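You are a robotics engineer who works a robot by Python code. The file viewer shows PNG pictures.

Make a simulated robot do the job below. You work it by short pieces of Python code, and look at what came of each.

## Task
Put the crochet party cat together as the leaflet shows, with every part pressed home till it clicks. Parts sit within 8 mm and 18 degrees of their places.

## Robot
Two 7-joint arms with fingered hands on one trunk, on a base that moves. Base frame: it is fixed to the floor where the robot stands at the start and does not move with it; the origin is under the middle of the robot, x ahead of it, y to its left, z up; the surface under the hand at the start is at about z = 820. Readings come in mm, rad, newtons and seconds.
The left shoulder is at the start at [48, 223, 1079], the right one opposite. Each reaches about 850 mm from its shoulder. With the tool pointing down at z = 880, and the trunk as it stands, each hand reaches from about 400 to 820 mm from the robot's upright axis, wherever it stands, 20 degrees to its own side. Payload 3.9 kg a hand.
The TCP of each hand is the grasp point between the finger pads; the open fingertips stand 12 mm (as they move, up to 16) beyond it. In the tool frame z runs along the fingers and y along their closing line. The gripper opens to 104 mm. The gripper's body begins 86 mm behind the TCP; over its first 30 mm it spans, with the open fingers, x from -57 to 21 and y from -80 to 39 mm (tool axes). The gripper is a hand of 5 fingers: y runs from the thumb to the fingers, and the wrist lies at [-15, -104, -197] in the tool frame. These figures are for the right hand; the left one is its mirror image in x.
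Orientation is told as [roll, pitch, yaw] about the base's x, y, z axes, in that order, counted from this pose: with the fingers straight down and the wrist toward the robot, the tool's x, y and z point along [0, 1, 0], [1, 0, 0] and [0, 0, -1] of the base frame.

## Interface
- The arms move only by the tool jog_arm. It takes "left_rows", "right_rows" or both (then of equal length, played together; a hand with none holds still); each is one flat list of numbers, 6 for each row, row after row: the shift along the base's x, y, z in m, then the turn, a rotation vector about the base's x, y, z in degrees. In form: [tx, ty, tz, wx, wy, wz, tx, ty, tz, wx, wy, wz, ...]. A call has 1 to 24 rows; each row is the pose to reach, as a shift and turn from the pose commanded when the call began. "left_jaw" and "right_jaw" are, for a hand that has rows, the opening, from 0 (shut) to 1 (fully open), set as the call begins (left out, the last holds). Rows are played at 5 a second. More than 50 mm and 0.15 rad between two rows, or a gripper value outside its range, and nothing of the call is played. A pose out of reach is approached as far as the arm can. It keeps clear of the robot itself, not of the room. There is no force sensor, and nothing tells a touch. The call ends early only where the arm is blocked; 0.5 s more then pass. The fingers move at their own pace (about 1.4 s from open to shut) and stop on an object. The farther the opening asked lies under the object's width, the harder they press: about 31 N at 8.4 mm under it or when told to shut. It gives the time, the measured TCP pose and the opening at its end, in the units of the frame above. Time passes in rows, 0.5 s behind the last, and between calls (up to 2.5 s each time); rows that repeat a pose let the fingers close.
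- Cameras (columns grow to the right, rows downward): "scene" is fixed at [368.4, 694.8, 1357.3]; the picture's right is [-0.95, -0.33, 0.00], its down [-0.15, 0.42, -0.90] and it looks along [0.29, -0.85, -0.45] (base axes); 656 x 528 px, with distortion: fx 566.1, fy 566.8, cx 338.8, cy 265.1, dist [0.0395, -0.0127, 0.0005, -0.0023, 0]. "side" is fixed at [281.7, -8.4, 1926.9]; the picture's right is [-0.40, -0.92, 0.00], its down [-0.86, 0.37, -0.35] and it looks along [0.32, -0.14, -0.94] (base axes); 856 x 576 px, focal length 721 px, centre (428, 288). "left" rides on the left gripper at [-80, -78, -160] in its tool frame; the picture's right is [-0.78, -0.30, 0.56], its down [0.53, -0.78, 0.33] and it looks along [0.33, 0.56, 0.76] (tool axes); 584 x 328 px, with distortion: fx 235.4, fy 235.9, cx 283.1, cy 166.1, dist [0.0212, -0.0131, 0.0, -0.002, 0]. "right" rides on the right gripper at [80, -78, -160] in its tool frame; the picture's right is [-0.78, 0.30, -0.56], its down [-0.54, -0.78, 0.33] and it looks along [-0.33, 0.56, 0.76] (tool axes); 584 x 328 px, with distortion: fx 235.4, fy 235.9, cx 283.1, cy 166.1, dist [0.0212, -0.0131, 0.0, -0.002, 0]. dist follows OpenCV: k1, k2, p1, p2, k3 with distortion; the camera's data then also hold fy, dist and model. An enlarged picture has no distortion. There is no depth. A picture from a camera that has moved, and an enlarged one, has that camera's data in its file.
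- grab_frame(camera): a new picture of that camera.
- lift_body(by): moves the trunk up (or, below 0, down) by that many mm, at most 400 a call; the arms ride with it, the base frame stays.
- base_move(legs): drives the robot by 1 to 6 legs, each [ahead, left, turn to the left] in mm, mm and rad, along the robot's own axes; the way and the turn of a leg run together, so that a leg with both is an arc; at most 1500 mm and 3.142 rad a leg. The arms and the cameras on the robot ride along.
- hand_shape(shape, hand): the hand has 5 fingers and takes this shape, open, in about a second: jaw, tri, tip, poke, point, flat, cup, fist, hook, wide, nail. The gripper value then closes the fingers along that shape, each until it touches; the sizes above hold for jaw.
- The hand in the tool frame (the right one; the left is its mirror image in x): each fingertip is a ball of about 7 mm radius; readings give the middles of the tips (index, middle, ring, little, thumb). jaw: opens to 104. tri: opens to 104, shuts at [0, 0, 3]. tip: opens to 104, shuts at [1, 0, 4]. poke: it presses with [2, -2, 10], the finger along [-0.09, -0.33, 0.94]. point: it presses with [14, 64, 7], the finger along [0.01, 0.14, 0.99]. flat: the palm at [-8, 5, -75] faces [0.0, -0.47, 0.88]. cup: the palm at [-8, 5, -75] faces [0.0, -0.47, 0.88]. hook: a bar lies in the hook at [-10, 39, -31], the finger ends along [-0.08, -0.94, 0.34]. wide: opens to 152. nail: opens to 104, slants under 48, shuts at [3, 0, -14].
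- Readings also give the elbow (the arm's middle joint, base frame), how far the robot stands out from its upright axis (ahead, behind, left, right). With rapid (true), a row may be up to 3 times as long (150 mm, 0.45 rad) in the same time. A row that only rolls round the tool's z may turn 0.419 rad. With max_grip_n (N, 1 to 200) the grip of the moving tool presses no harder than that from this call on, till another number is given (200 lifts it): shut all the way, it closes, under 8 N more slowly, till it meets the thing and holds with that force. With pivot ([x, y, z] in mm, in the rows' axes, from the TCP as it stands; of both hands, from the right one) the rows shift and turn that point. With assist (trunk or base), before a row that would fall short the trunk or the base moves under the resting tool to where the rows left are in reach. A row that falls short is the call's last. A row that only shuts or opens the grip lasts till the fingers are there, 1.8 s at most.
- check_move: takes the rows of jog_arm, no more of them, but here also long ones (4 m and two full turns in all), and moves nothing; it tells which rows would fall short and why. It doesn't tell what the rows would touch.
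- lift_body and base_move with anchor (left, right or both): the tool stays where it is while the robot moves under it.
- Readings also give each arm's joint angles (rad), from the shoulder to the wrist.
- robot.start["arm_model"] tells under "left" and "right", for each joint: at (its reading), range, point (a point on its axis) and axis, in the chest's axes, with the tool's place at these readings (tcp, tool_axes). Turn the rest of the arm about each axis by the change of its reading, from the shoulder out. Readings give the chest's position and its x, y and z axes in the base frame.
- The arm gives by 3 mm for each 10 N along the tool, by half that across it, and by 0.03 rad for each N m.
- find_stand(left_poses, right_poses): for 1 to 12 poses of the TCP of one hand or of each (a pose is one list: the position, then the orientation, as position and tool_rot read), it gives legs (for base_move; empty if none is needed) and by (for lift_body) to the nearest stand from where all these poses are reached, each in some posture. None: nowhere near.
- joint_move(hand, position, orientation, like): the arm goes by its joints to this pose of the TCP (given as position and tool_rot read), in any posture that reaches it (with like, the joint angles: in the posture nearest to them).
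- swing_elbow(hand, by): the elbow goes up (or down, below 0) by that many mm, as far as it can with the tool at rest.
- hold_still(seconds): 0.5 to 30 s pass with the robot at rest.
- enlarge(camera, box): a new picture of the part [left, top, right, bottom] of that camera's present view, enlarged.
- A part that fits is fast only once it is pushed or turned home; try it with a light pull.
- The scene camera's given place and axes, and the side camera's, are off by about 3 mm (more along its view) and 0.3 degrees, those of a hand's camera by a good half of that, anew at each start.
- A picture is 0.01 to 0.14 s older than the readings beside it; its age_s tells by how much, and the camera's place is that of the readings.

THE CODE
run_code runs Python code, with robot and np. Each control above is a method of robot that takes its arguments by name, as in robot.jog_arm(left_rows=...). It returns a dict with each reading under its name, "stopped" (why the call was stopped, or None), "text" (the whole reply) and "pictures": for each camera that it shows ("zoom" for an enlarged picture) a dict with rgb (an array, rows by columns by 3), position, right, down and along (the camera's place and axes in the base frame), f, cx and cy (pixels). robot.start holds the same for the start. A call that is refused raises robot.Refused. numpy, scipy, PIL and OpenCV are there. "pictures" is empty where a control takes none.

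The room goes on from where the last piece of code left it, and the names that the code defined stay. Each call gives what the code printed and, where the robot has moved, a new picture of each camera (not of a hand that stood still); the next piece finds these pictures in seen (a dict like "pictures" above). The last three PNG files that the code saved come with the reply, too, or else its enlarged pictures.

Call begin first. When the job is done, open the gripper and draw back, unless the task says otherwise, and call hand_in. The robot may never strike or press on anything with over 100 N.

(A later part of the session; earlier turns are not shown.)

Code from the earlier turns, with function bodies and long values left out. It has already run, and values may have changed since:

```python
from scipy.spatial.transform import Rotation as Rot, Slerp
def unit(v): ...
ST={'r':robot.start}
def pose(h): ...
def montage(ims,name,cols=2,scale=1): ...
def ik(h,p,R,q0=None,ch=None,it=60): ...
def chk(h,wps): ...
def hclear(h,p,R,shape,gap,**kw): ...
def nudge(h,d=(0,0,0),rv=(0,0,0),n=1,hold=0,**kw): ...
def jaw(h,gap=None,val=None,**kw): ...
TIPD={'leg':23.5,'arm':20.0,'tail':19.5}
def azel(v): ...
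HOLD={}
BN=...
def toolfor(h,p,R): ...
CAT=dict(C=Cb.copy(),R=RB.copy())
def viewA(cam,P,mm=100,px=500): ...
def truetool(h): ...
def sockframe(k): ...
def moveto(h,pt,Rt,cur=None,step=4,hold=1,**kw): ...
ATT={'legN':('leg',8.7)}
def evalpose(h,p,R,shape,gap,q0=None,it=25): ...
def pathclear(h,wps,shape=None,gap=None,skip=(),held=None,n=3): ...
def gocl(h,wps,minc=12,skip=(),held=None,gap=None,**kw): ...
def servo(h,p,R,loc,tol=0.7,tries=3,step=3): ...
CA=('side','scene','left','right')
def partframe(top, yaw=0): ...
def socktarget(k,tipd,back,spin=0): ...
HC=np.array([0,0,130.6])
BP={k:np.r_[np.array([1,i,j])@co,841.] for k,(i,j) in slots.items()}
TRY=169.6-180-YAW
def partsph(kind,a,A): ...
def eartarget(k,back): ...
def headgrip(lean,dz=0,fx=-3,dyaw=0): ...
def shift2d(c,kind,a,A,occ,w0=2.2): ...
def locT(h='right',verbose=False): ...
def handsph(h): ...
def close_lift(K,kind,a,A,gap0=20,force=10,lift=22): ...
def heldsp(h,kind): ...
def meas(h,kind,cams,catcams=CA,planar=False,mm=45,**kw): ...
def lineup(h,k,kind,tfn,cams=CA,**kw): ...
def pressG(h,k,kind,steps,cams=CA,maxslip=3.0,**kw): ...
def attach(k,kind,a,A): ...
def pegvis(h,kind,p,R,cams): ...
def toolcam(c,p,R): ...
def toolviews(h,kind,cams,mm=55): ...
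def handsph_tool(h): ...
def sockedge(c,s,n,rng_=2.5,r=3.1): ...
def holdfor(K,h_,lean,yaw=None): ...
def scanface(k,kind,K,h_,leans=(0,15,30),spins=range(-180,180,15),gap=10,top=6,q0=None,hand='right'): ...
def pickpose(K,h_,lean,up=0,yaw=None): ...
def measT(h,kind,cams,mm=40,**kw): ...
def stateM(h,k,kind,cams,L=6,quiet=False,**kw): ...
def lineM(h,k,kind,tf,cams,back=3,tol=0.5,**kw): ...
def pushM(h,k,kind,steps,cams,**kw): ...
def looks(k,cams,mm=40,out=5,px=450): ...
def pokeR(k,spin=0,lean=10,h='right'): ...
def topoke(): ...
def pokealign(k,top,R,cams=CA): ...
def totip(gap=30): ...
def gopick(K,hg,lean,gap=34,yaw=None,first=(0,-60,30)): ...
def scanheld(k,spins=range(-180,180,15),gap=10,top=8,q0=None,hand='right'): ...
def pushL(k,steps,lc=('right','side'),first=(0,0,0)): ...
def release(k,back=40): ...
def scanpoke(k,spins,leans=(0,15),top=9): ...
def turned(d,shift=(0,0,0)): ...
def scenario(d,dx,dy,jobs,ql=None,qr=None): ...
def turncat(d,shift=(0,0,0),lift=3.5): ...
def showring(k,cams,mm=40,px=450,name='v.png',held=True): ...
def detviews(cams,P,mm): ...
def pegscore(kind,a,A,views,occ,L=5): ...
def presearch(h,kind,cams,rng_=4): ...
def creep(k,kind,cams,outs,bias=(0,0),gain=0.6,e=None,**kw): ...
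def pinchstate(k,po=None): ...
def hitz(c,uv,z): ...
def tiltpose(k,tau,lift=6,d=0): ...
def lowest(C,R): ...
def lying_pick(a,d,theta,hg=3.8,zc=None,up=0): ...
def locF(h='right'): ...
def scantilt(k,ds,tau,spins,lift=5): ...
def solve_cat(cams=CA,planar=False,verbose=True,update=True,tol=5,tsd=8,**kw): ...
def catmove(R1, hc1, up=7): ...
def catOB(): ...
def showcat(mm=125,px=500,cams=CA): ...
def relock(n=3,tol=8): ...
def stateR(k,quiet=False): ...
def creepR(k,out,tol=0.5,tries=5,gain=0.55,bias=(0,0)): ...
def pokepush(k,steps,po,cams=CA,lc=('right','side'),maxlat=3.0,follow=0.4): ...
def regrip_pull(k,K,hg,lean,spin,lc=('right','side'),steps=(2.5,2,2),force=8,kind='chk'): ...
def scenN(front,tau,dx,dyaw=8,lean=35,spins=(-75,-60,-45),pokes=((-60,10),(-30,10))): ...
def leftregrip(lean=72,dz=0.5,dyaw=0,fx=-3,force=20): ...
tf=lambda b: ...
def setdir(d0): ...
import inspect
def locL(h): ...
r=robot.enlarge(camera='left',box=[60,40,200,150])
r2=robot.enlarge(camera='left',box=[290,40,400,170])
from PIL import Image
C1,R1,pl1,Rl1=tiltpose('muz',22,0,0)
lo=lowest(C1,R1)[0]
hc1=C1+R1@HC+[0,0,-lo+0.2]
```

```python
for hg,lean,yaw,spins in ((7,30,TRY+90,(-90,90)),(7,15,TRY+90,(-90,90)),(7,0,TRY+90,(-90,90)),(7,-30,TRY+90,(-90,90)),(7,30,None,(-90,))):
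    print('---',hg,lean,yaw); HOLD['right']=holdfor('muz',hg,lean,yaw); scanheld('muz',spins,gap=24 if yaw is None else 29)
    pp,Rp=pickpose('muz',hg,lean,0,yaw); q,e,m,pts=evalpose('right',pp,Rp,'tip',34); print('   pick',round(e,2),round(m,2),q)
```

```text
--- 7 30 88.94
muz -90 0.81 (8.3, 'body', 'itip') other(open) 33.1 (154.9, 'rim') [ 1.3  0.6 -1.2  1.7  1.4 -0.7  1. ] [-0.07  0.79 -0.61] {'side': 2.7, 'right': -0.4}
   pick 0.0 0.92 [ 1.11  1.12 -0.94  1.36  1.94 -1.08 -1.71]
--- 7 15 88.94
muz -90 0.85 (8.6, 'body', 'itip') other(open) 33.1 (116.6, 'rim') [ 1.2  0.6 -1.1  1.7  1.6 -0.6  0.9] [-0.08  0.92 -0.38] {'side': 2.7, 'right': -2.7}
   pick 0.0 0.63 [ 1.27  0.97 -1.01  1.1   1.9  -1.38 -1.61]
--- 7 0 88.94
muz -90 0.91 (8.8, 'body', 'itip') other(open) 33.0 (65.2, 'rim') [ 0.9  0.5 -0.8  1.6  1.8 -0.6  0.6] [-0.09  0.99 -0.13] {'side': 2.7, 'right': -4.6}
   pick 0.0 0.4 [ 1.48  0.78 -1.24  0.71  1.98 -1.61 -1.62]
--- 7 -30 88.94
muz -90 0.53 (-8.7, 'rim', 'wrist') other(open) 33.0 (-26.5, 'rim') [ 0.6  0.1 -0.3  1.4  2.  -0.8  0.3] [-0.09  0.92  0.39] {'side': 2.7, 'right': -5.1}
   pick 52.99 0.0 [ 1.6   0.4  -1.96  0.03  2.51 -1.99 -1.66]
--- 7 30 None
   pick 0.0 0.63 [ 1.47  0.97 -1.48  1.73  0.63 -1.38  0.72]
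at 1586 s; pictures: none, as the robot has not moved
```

```python
K='muz'; hg=6.5; lean=30; PY=TRY+90
print(ST['r']['right_joint angles'],ST['r']['right_shape'])
HOLD['right']=holdfor(K,hg,lean,PY); t,Q=HOLD['right']; a,A=socktarget('muz',9.3,-9.3,-90); R=A@Q.T; p=a-R@t
print(hclear('right',p,R,'tip',27)); print(hclear('right',p,R,'tip',38))
p0,Ra=pose('right'); pp,Rp=pickpose(K,hg,lean,30,PY)
wps=[(p0+np.array([0,-60,30.]),Ra),(pp+[0,0,90],Rp),(pp,Rp)]
print(pathclear('right',wps,gap=44),chk('right',wps))
```

```text
[1.658, 0.599, -1.204, 1.344, 1.765, -1.358, 0.838] tip
[(3.8, 'body', 'itip'), (118.6, 'table', 'curl'), (160.5, 'leaflet', 'curl'), (176.5, 'rim', 'palm')]
[(5.8, 'body', 'itip'), (118.6, 'table', 'curl'), (160.5, 'leaflet', 'curl'), (176.5, 'rim', 'palm')]
[(21.6, 'muz', 'itip', 24), (42.9, 'tray', 'itip', 24), (45.7, 'btnA', 'itip', 24)] every row is in reach
at 1586 s; pictures: scene, side
```

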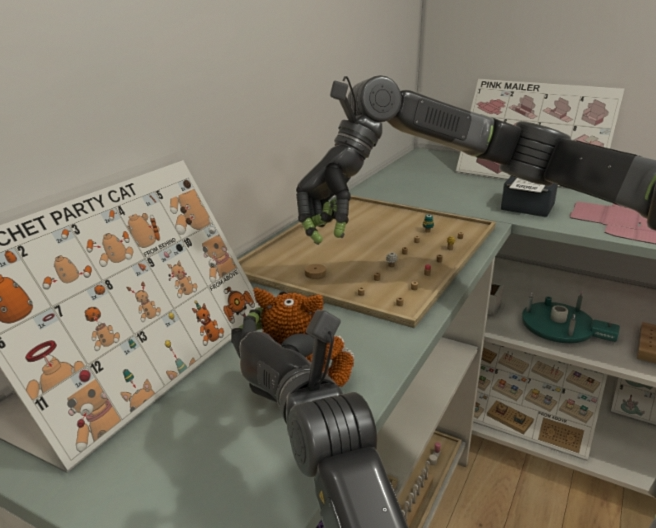

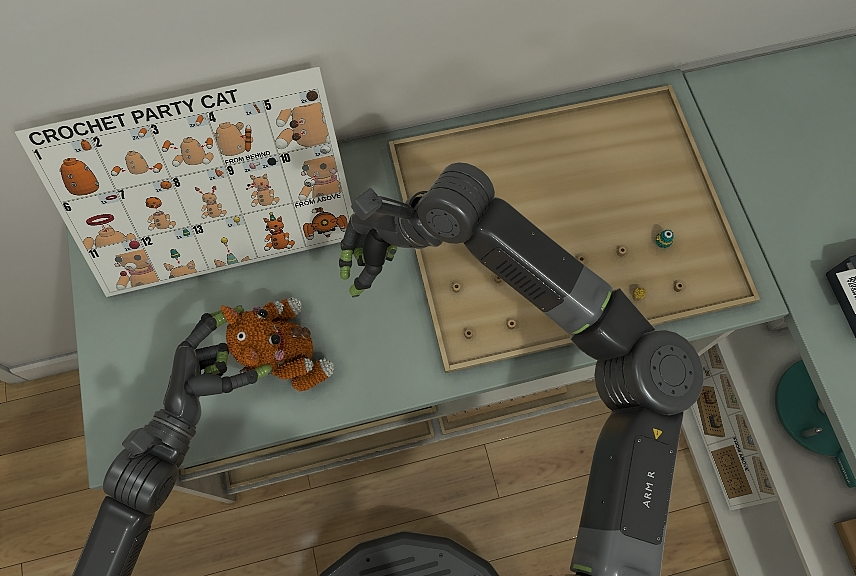

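```python
gopick(K,hg,lean,gap=44,yaw=PY)
```

```text
right gap 42.7 [[0.6, 29.4, 4.4], [-9.1, -3.7, -46.8], [-24.3, -6.8, -55.7], [-35.8, -8.9, -62.3], [0.9, -29.4, 3.0]]
clear [(21.2, 'muz', 'itip', 24), (42.9, 'tray', 'itip', 24), (46.1, 'btnA', 'itip', 24)]
right at [ 603.3 -349.7  877.5] err [-0.7   1.13  3.38] [-0.16 -0.24  0.25] gap 42.7 q [ 1.18  1.13 -0.96  1.38  1.94 -1.12 -1.66]
servo right err(tool) [-0.45 -0.17 -0.05]
at 1595 s; pictures: scene, right, side, b.png
```

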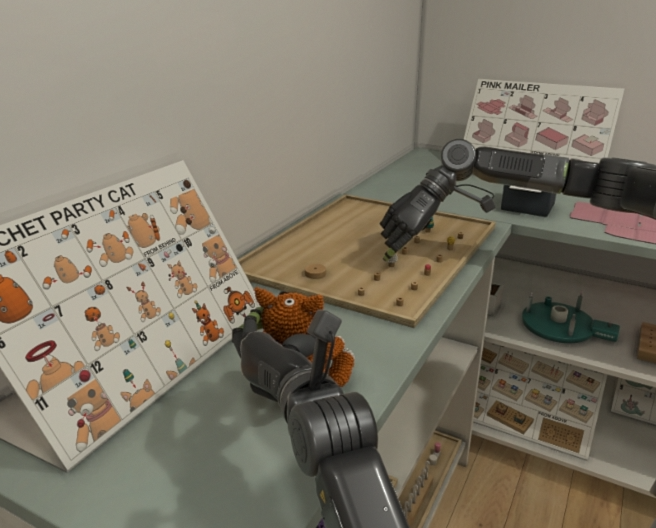

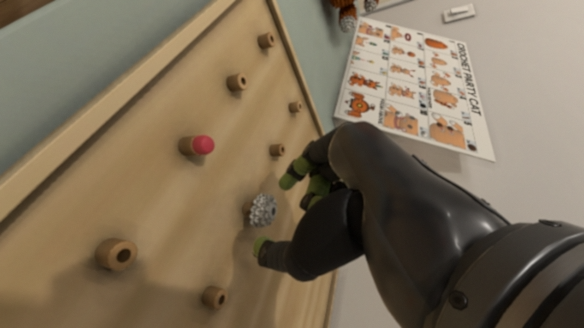

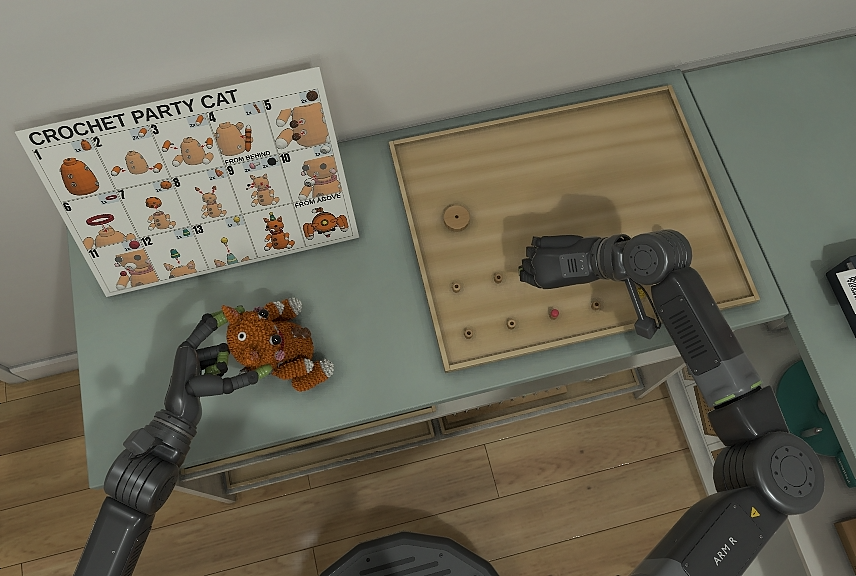

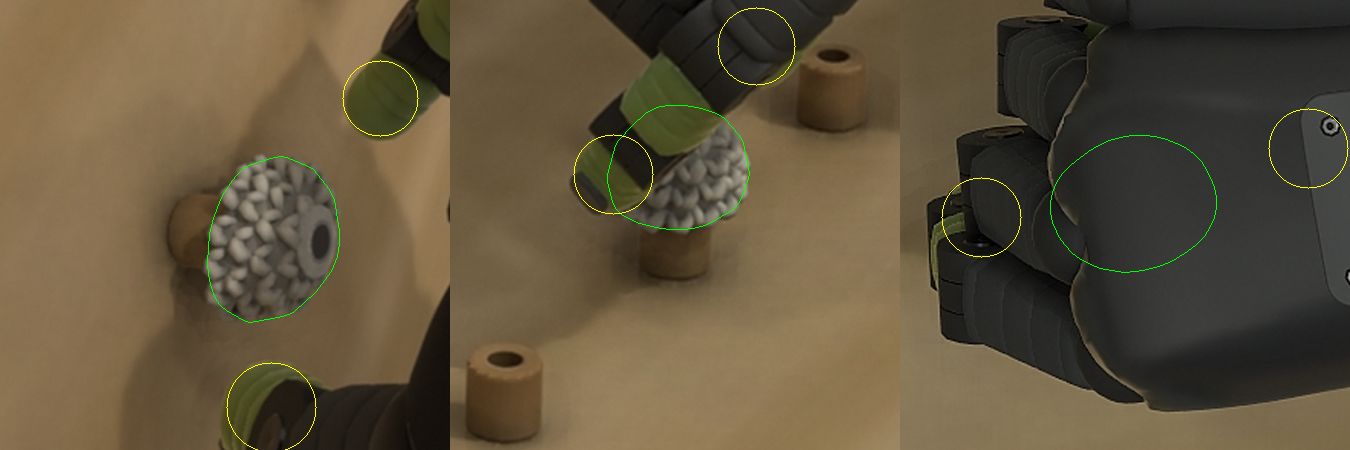

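```python
servo('right',*pickpose(K,hg,lean,0,PY),locT)
close_lift(K,'muz',*partframe(BP[K],TRY),gap0=36,force=12)
```

```text
servo right err(tool) [ 0.54  0.01 -0.29]
right gap 37.4 [[0.3, 24.0, 2.2], [-9.5, -3.4, -48.3], [-24.9, -7.0, -55.2], [-35.8, -8.9, -62.3], [0.1, -25.1, 3.7]]
right gap 27.1 [[-0.4, 20.8, 3.3], [-9.4, -3.8, -49.8], [-25.0, -7.4, -57.3], [-35.7, -7.5, -64.3], [-0.2, -19.8, 3.1]]
right gap 25.7 [[0.7, 18.7, 3.9], [-8.3, -4.1, -56.1], [-24.3, -6.6, -63.2], [-35.8, -6.6, -68.6], [0.1, -19.5, 2.5]]
[3.78 0.26 9.35] [0.5  0.01 0.87]
25.6
at 1603 s; pictures: scene, right, side, b.png
```

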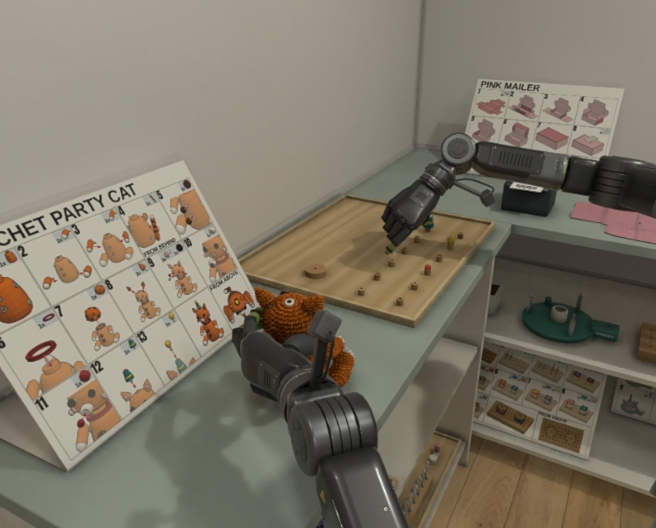

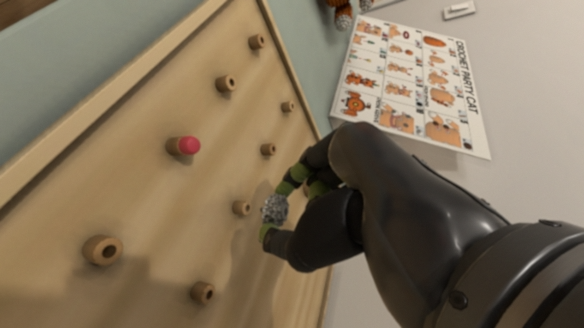

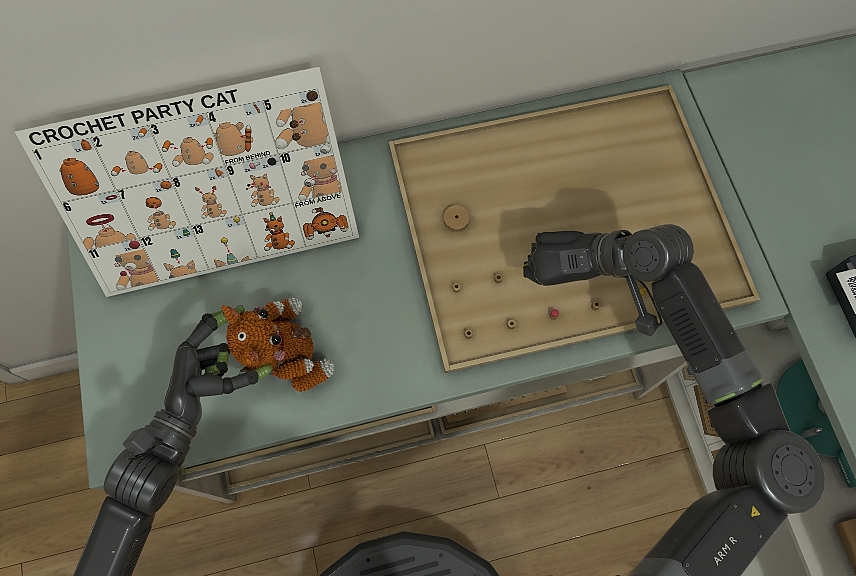

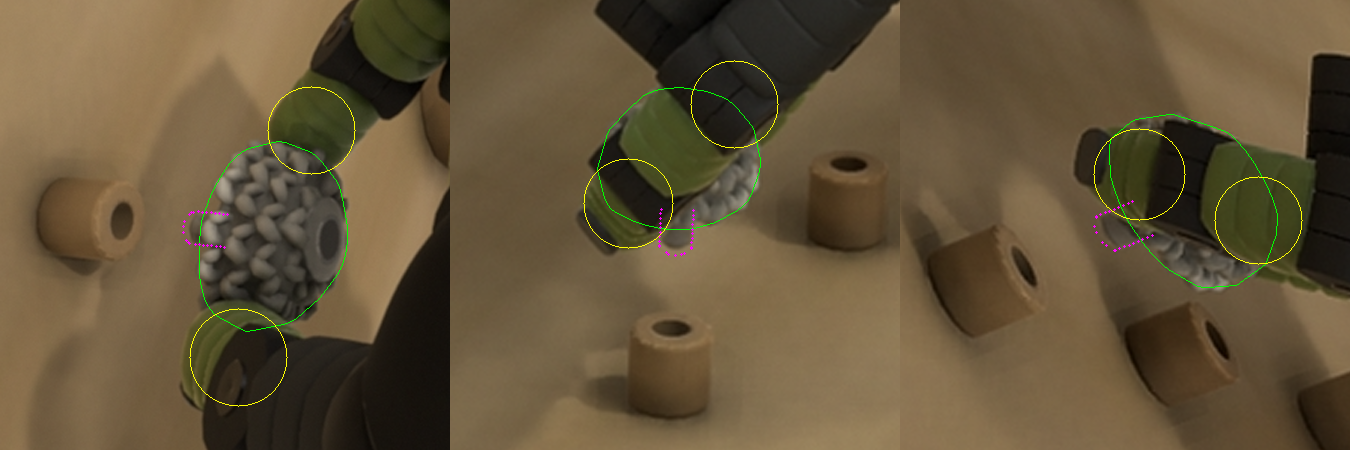

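```python
KS='muz'; SPIN=-90; KIND='muz'
t,Q=HOLD['right']; heldsp=partsph('muz',t,Q)
tf=lambda b:socktarget(KS,9.3,b,SPIN)
solve_cat(CA); catOB()
p0,Ra=pose('right'); p1,R1=toolfor('right',*tf(110)); p2,R2=toolfor('right',*tf(45))
wps=[(p0+[0,0,90],Ra),(p1+[0,0,20],R1),(p2,R2)]
print(p0,p1,p2)
gocl('right',wps,held=heldsp,minc=15)
```

```text
obj 0 [637.01  67.86 829.3 ] yaw -85.4 tilt [-1.68 15.55] moved [-0.55 -1.12  0.18] {'side': ['hat', 'eyeYc', 'eyeNc'], 'scene': ['hat'], 'left': ['hat']}
rms 0.04
[ 603.5 -348.9  873.6] [646.32 -59.49 973.45] [641.06   4.75 965.03]
clear [(36.7, 'muz', 'held', 0), (50.2, 'tray', 'held', 0), (50.7, 'body', 'held', 24)]
right at [640.1   3.3 963.7] err [0.96 1.45 1.33] [-0.12  0.27  0.08] gap 25.7 q [ 1.42  0.75 -1.28  1.68  1.62 -0.65  0.88]
at 1609 s; pictures: scene, right, side, 6289_zoom.png, 6290_zoom.png, 6291_zoom.png
```

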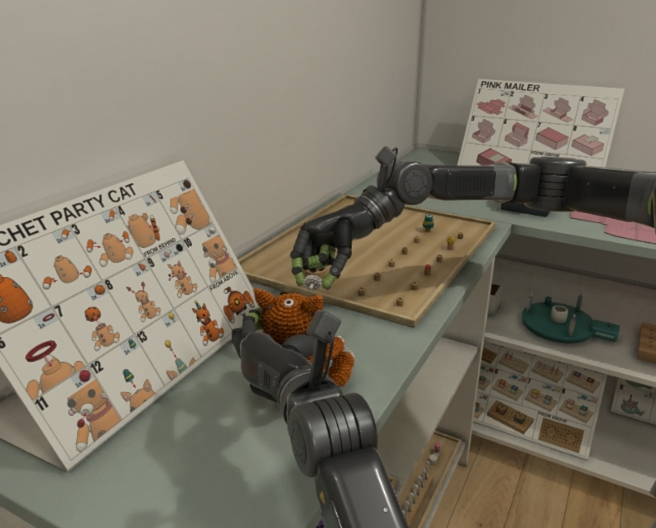

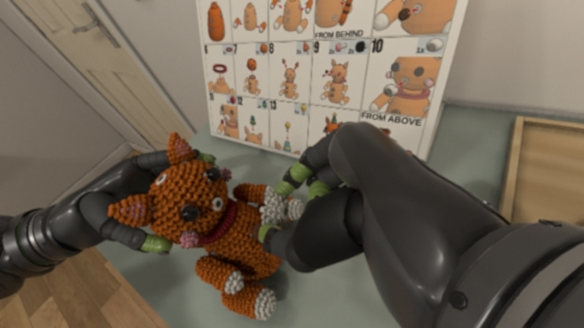

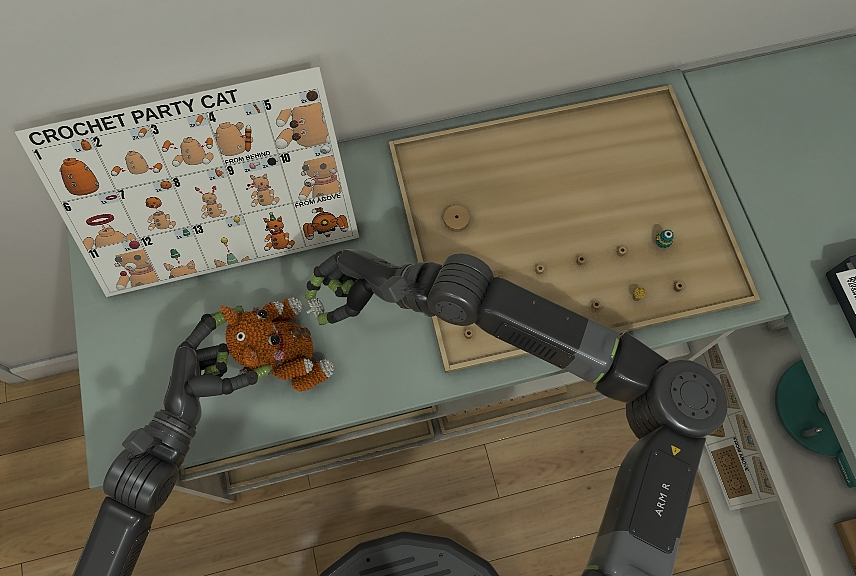

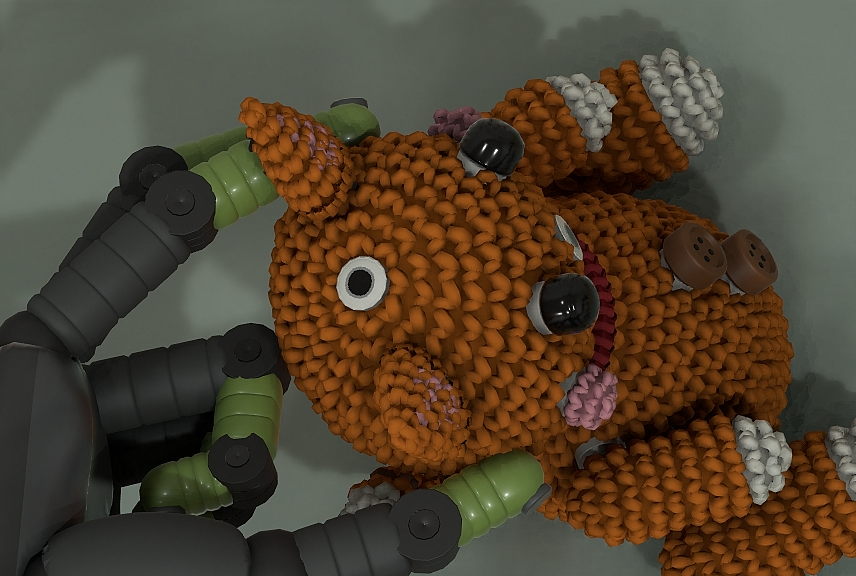

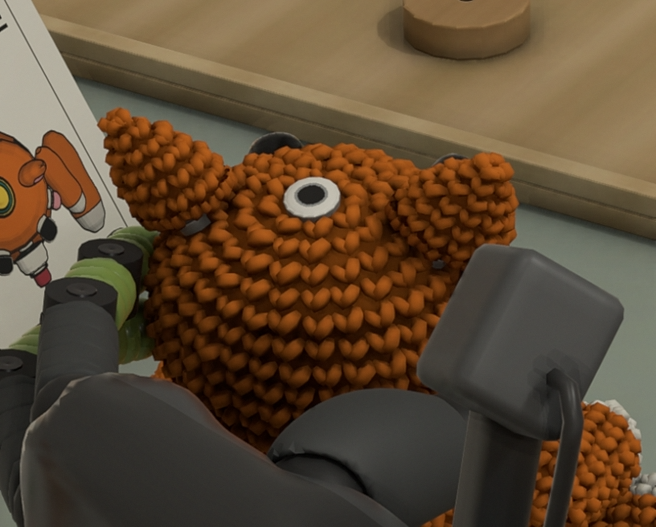

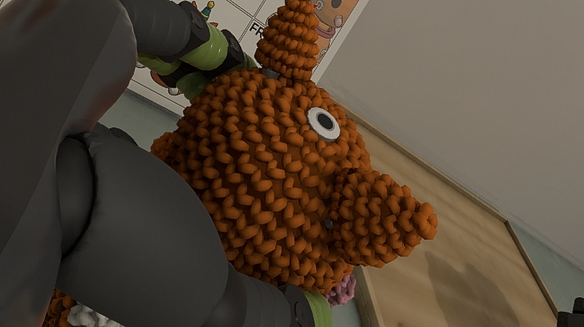

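```python
jaw('right',val=0,max_grip_n=20)
solve_cat(CA)
presearch('right','muz',('side','scene','right'),rng_=2.4)
e,an=stateM('right','muz','muz',('side','scene','right'),ws=0.2,wd=6)
```

```text
right gap 24.2 [[1.1, 19.5, 3.7], [-8.7, -3.2, -58.0], [-24.7, -4.3, -65.8], [-36.8, -4.8, -70.9], [0.7, -18.2, 3.7]]
obj 0 [639.53  71.06 828.6 ] yaw -85.6 tilt [-2.41 14.91] moved [ 2.85  2.94 -0.62] {'side': ['hat', 'eyeYc', 'eyeNc'], 'scene': ['hat'], 'left': ['hat'], 'right': ['hat', 'muz', 'eyeYc', 'eyeNc']}
rms 0.16
presearch [ 0.11 -1.2 ] 0.129 [ 0.6 -0.6  0. ]
muz out/side/up [48.55 -0.86 -1.69] ang [ 0.68 -1.39] | in hand: origin [3.6  0.67 8.76] dir [0.48 0.01 0.88] gap 24.2 | head [633.41 104.76 954.82]
at 1610 s; pictures: scene, side, fit.png
```

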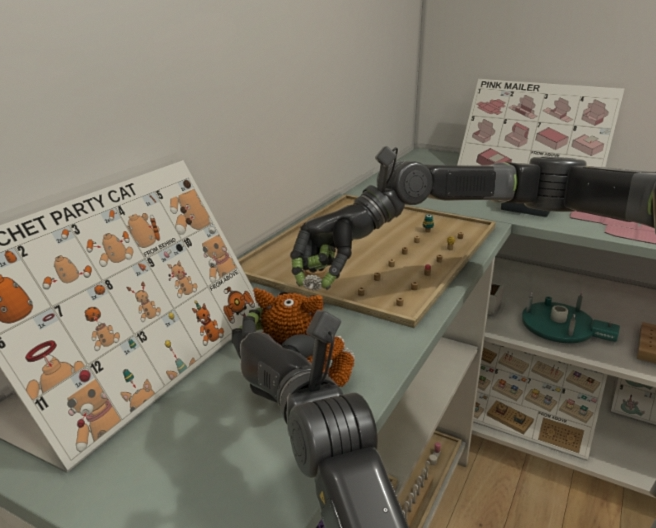

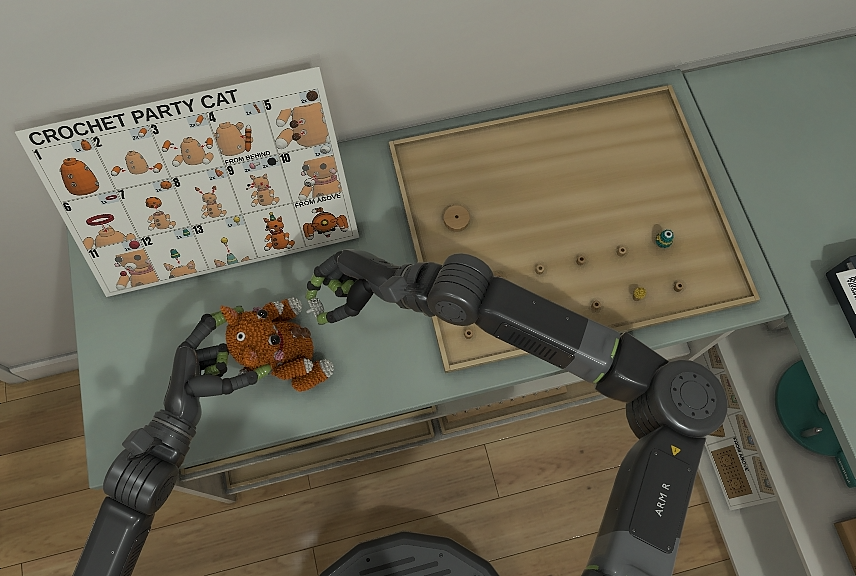

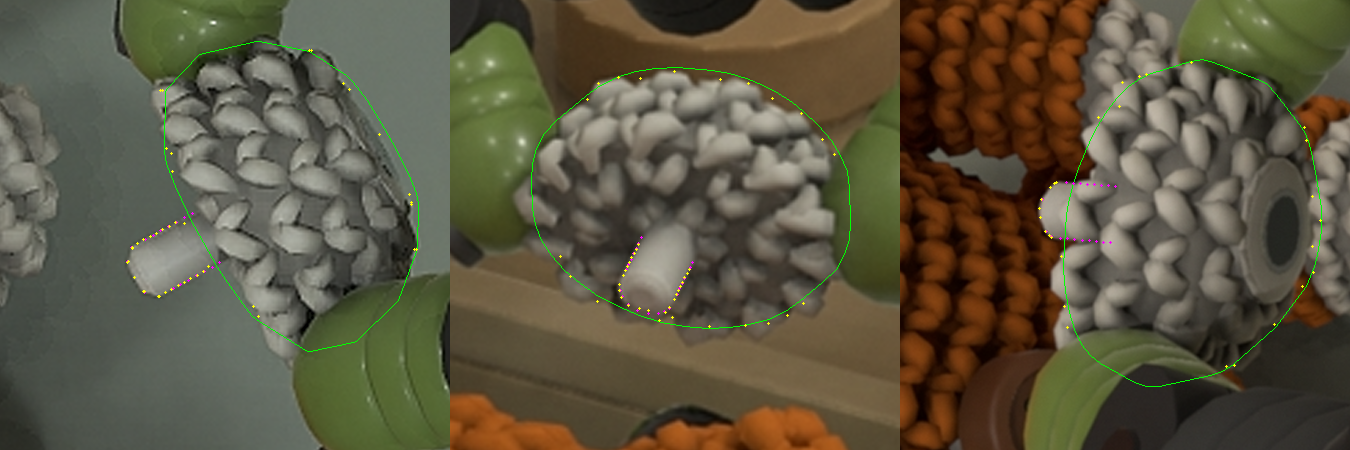

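```python
moveto('right',*toolfor('right',*tf(20)),step=5,hold=2)
e,an=stateM('right','muz','muz',('side','scene','right'),ws=0.2,wd=6)
showring('muz',('side','right','scene'),mm=55)
```

```text
muz out/side/up [16.58  1.21 -4.98] ang [-0.53 -3.65] | in hand: origin [ 1.64  2.82 12.26] dir [ 0.42 -0.    0.91] gap 24.8 | head [633.43 104.61 954.83]
at 1611 s; pictures: scene, right, side, fit.png, v.png
```

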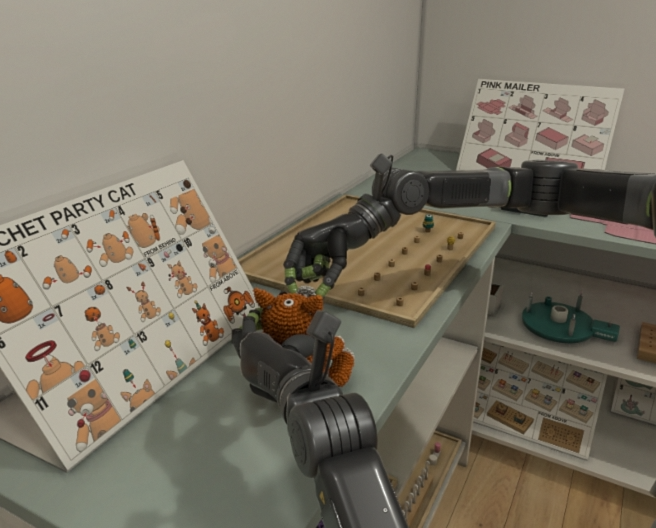

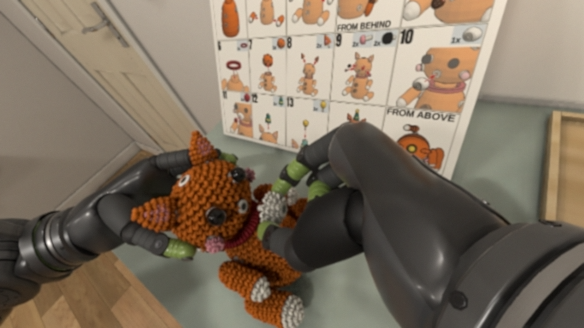

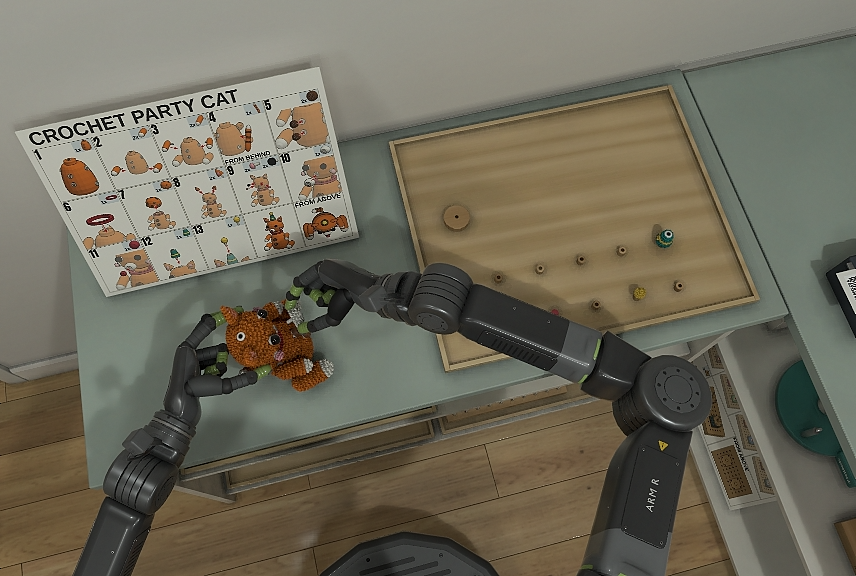

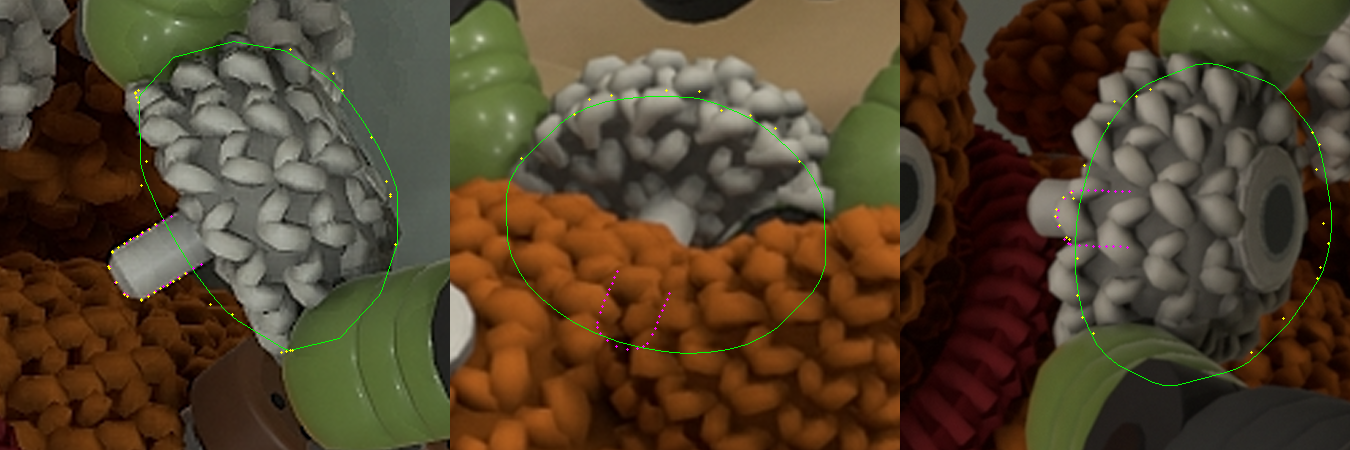

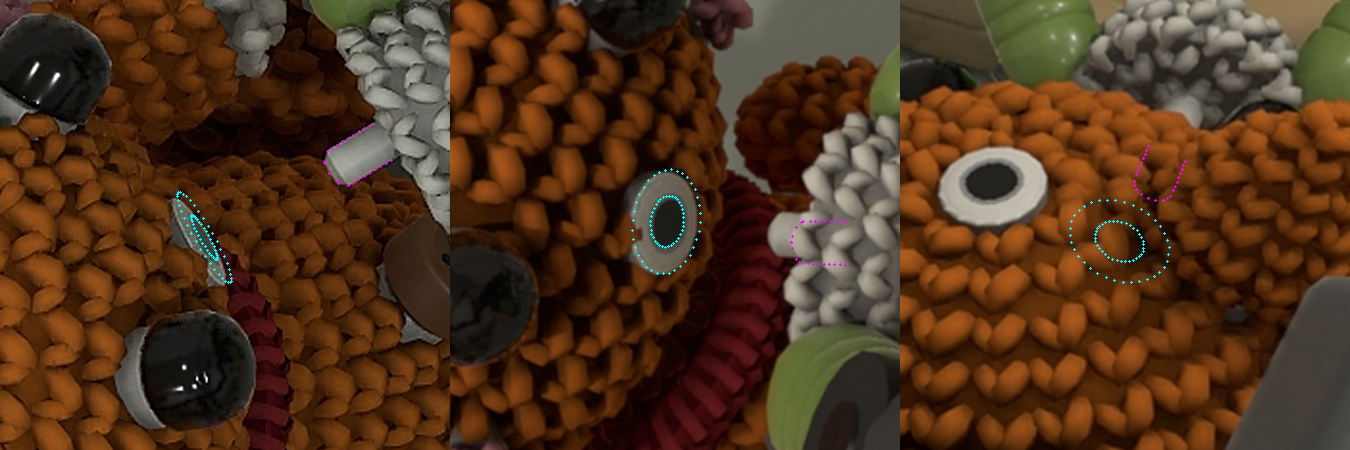

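```python
t,Q=HOLD['right']; d0=unit(np.array([0.48,0.01,0.877])); Q=Rot.from_rotvec(np.cross(Q[:,1],d0)).as_matrix()@Q; HOLD['right']=(np.array([3.6,0.67,8.76]),Q)
stateR('muz'); showring('muz',('side','right','scene'),mm=45)
```

```text
muz e [18.83 -0.9  -0.82] ang [0.22 0.13] head [633.38 104.66 954.8 ] gap 24.8
at 1611 s; pictures: v.png
```

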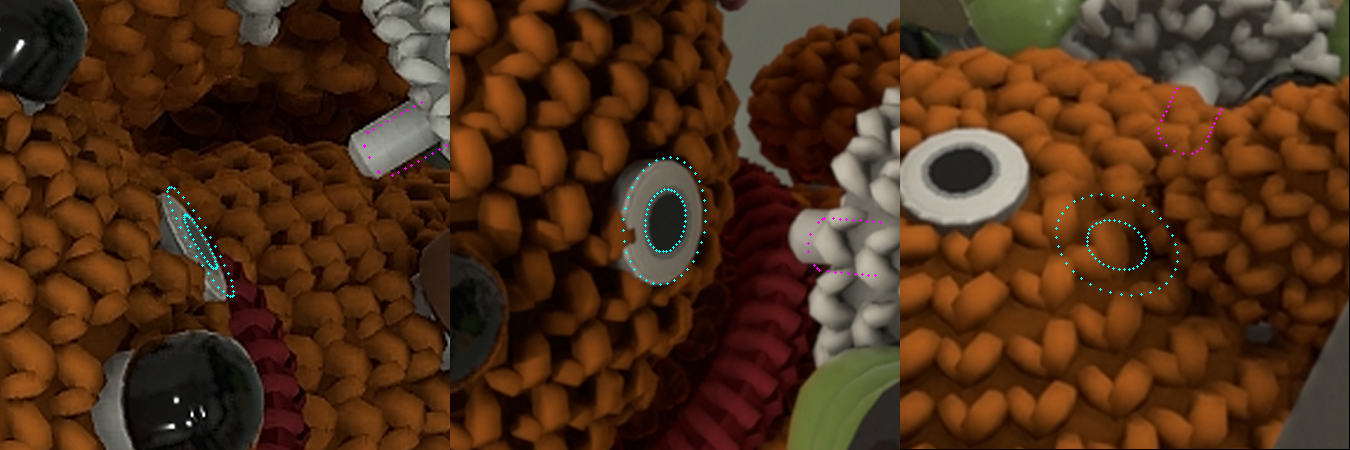

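```python
t,Q=HOLD['right']; p,R=truetool('right'); n=sockframe('muz')[1][:,0]
HOLD['right']=(t+R.T@(-n*1.5+sockframe('muz')[1][:,2]*0.8+sockframe('muz')[1][:,1]*0.5),Q)
e,an=stateM('right','muz','muz',('side','right'),ws=0.2,wd=6)
showring('muz',('side','right','scene'),mm=45)
```

```text
muz out/side/up [17.51 -0.93  0.66] ang [-2.1  -0.74] | in hand: origin [5.71 0.97 9.13] dir [ 0.47 -0.03  0.88] gap 24.8 | head [633.37 104.64 954.82]
at 1611 s; pictures: fit.png, v.png
```

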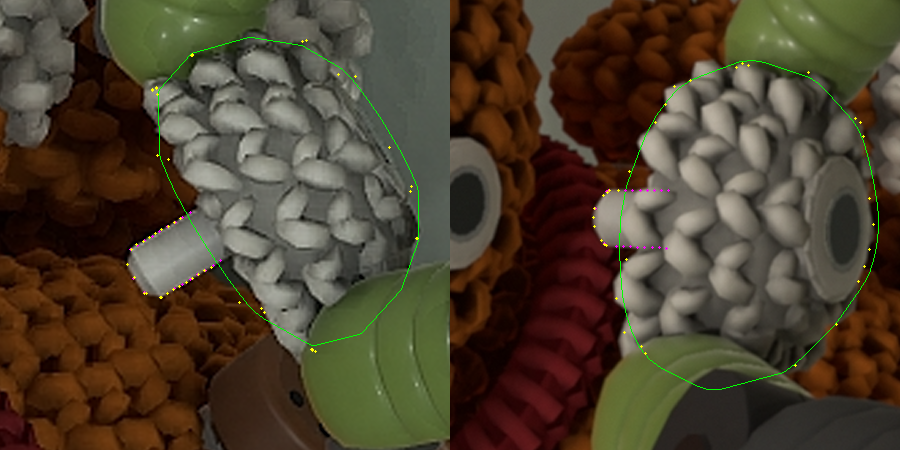

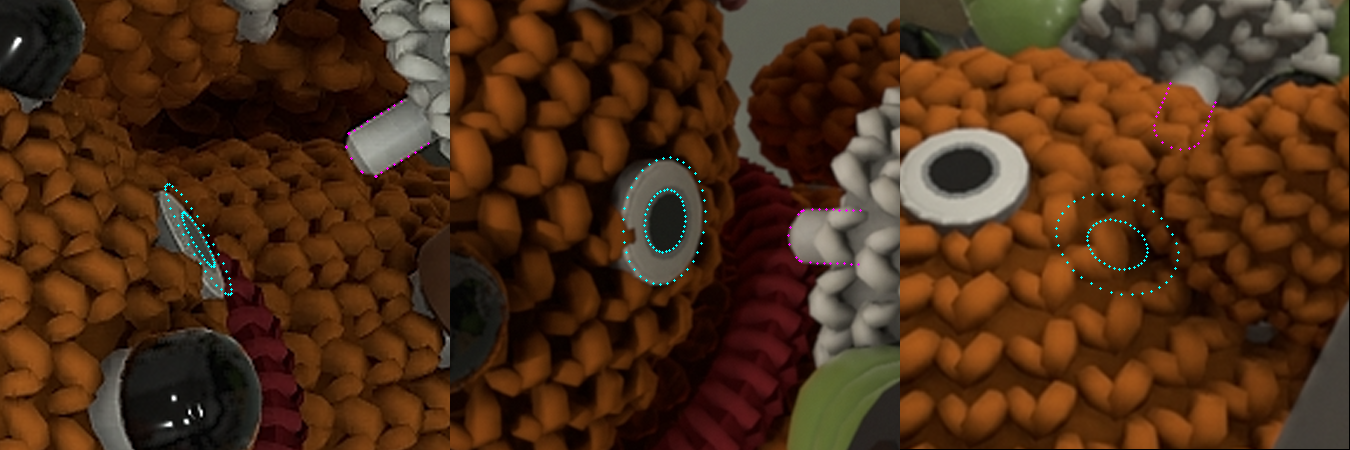

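```python
Qs=sockframe('muz')[1]
nudge('right',Qs@((np.array([9,0,0])-e)*[1,0.7,0.7]),n=4,hold=3)
e=stateR('muz'); showring('muz',('side','right'),mm=40); print(ST['r']['right_fingertips'])
```

```text
muz e [9.66 1.51 1.82] ang [-1.96 -1.01] head [633.39 104.87 954.8 ] gap 24.4
[[4.6, 19.9, 3.5], [-8.7, -3.2, -58.0], [-24.7, -4.3, -65.8], [-36.8, -4.8, -70.9], [2.6, -17.6, 2.6]]
at 1613 s; pictures: scene, right, side, v.png
```

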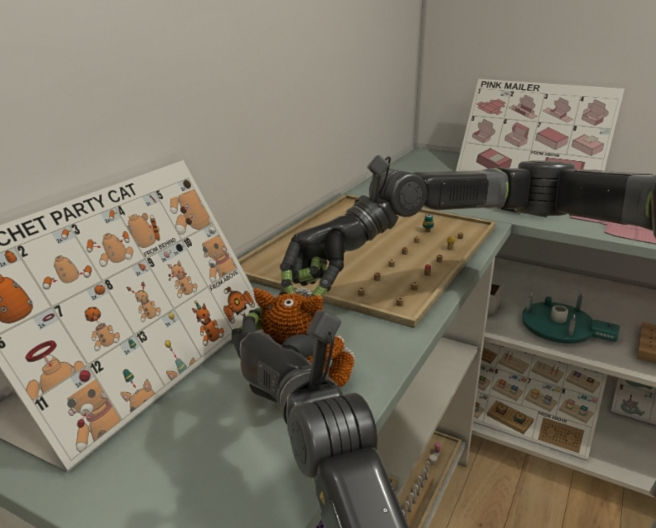

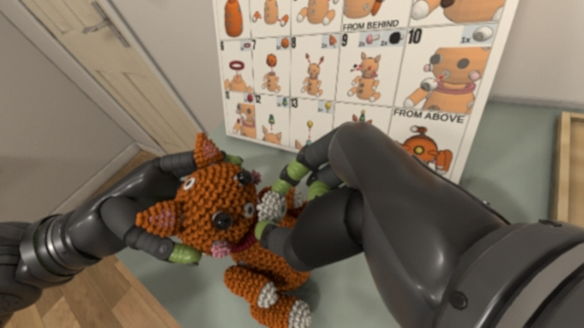

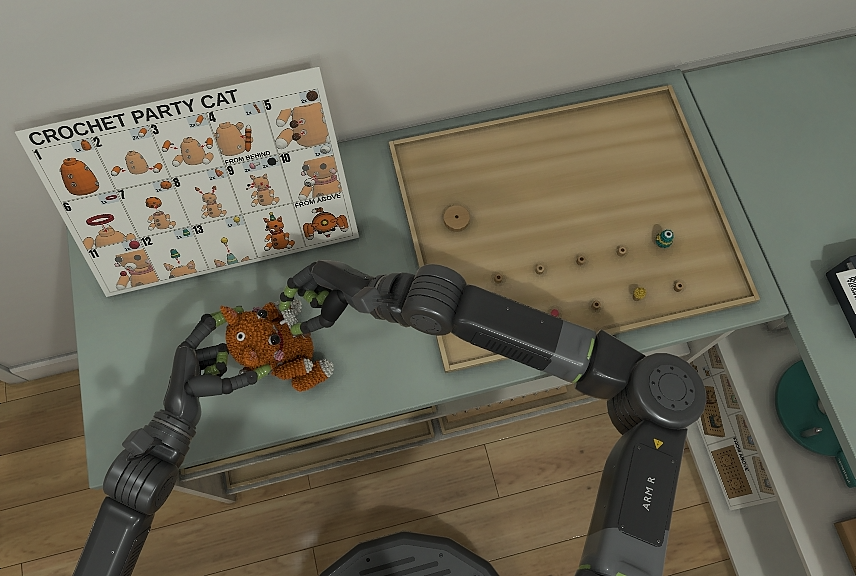

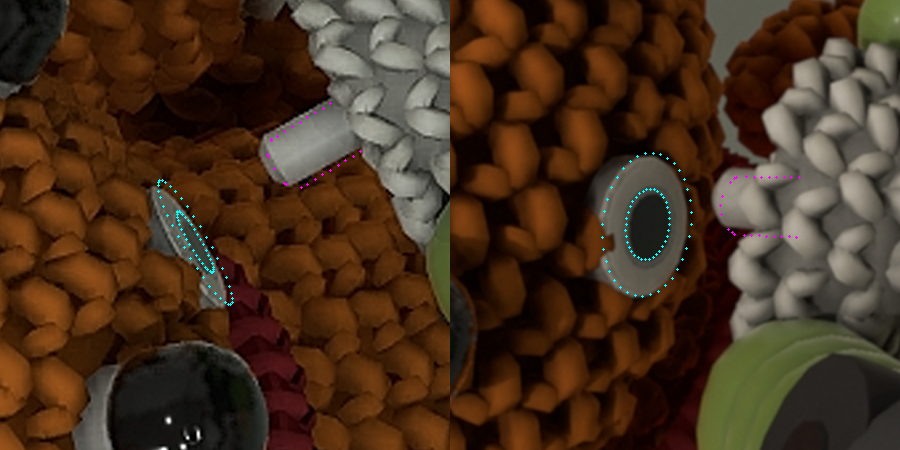

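```python
jaw('right',val=0,max_grip_n=14)
for i in range(3):
    nudge('right',(0,0,0),n=3); print(ST['r']['right_fingertips'][0],ST['r']['right_fingertips'][4],ST['r']['right_finger_gap'])
e,an=stateM('right','muz','muz',('side','right'),ws=0.2,wd=6)
showring('muz',('side','right'),mm=40)
```

```text
right gap 23.2 [[0.1, 19.2, 3.7], [-8.7, -3.2, -58.0], [-24.7, -4.3, -65.8], [-36.8, -4.8, -70.9], [4.6, -17.6, 3.3]]
[-0.6, 20.7, 3.7] [2.5, -18.0, 3.4] 22.6
[-0.6, 20.7, 3.7] [1.5, -18.3, 2.9] 23.1
[-0.6, 20.7, 3.7] [1.5, -18.3, 2.9] 23.1
muz out/side/up [11.61  0.53  5.14] ang [ 0.7 -0.9] | in hand: origin [ 7.54 -0.63  6.11] dir [0.47 0.02 0.88] gap 23.1 | head [633.12 104.81 954.77]
at 1616 s; pictures: scene, side, fit.png, v.png
```

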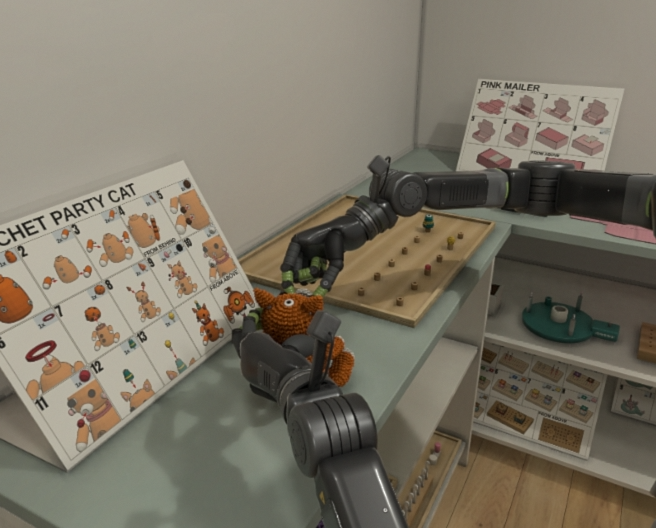

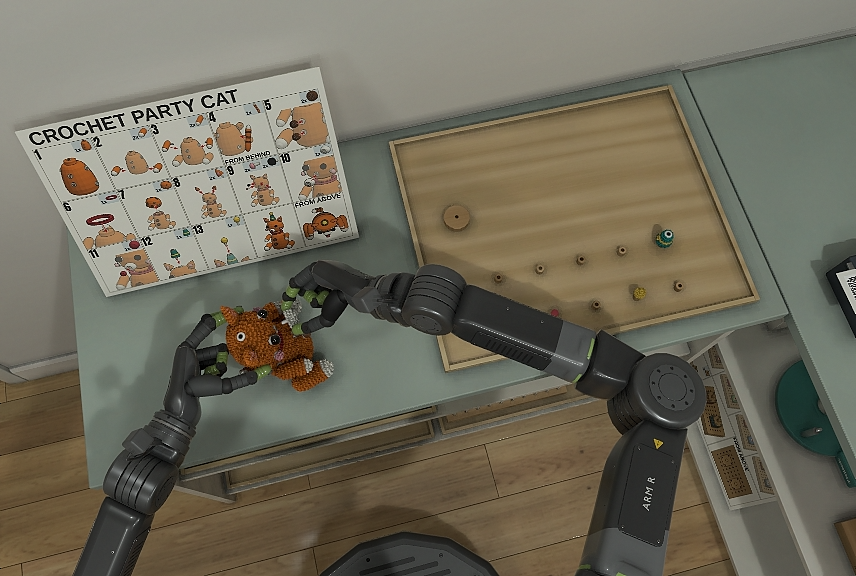

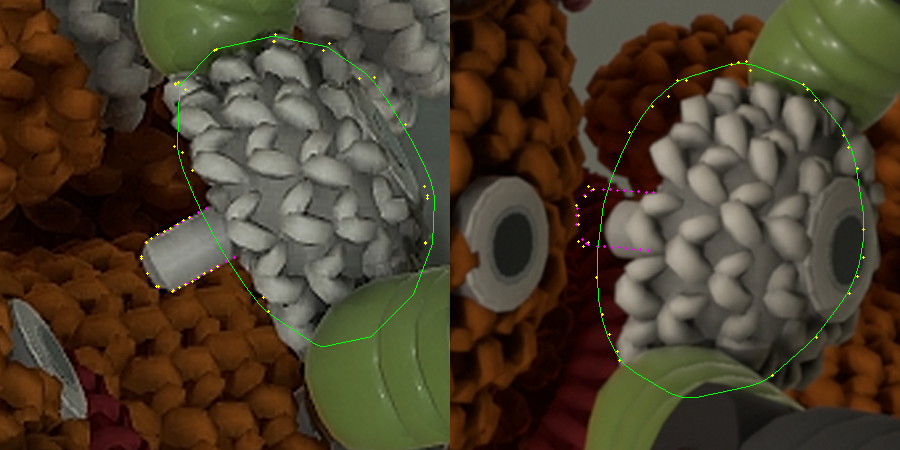

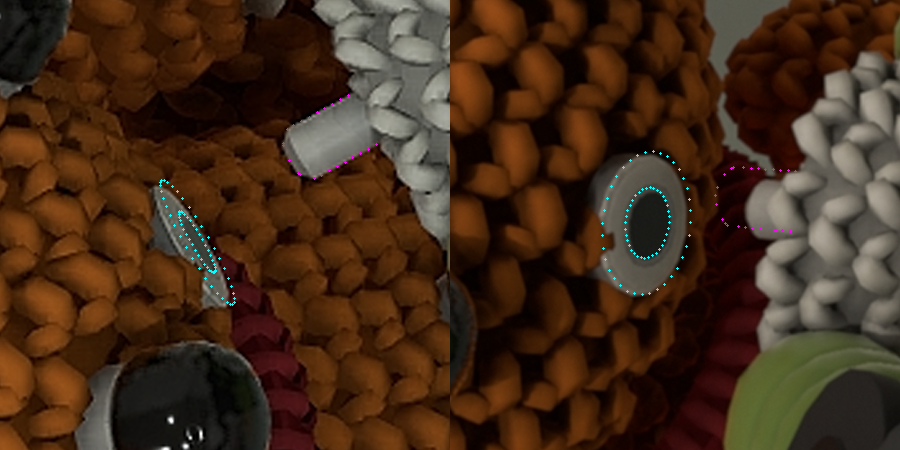

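```python
Qs=sockframe('muz')[1]
nudge('right',Qs[:,0]*36,n=8,hold=3)
print(ST['r']['right_fingertips'][0],ST['r']['right_fingertips'][4],ST['r']['right_finger_gap'])
t,Q=HOLD['right']; HOLD['right']=(np.array([3.6,0.67,8.76]),Q); solve_cat(CA)
presearch('right','muz',('side','scene','right'),rng_=3.2)
e,an=stateM('right','muz','muz',('side','scene','right'),ws=0.2,wd=6)
```

```text
[0.4, 18.2, 4.3] [1.0, -19.0, 3.3] 24.6
obj 0 [636.47  69.09 829.16] yaw -85.0 tilt [-1.55 15.57] moved [-0.44 -0.55  0.11] {'side': ['hat', 'eyeYc', 'eyeNc'], 'scene': ['hat'], 'left': ['hat'], 'right': ['hat', 'muz', 'eyeYc', 'eyeNc']}
rms 0.07
presearch [ 0.13 -0.4 ] 0.131 [ 0.   0.6 -0.6]
muz out/side/up [46.31  1.33  0.92] ang [ 2.57 -4.96] | in hand: origin [4.14 0.38 8.89] dir [0.4  0.05 0.91] gap 24.6 | head [632.9  104.51 954.83]
at 1618 s; pictures: scene, right, side, fit.png
```

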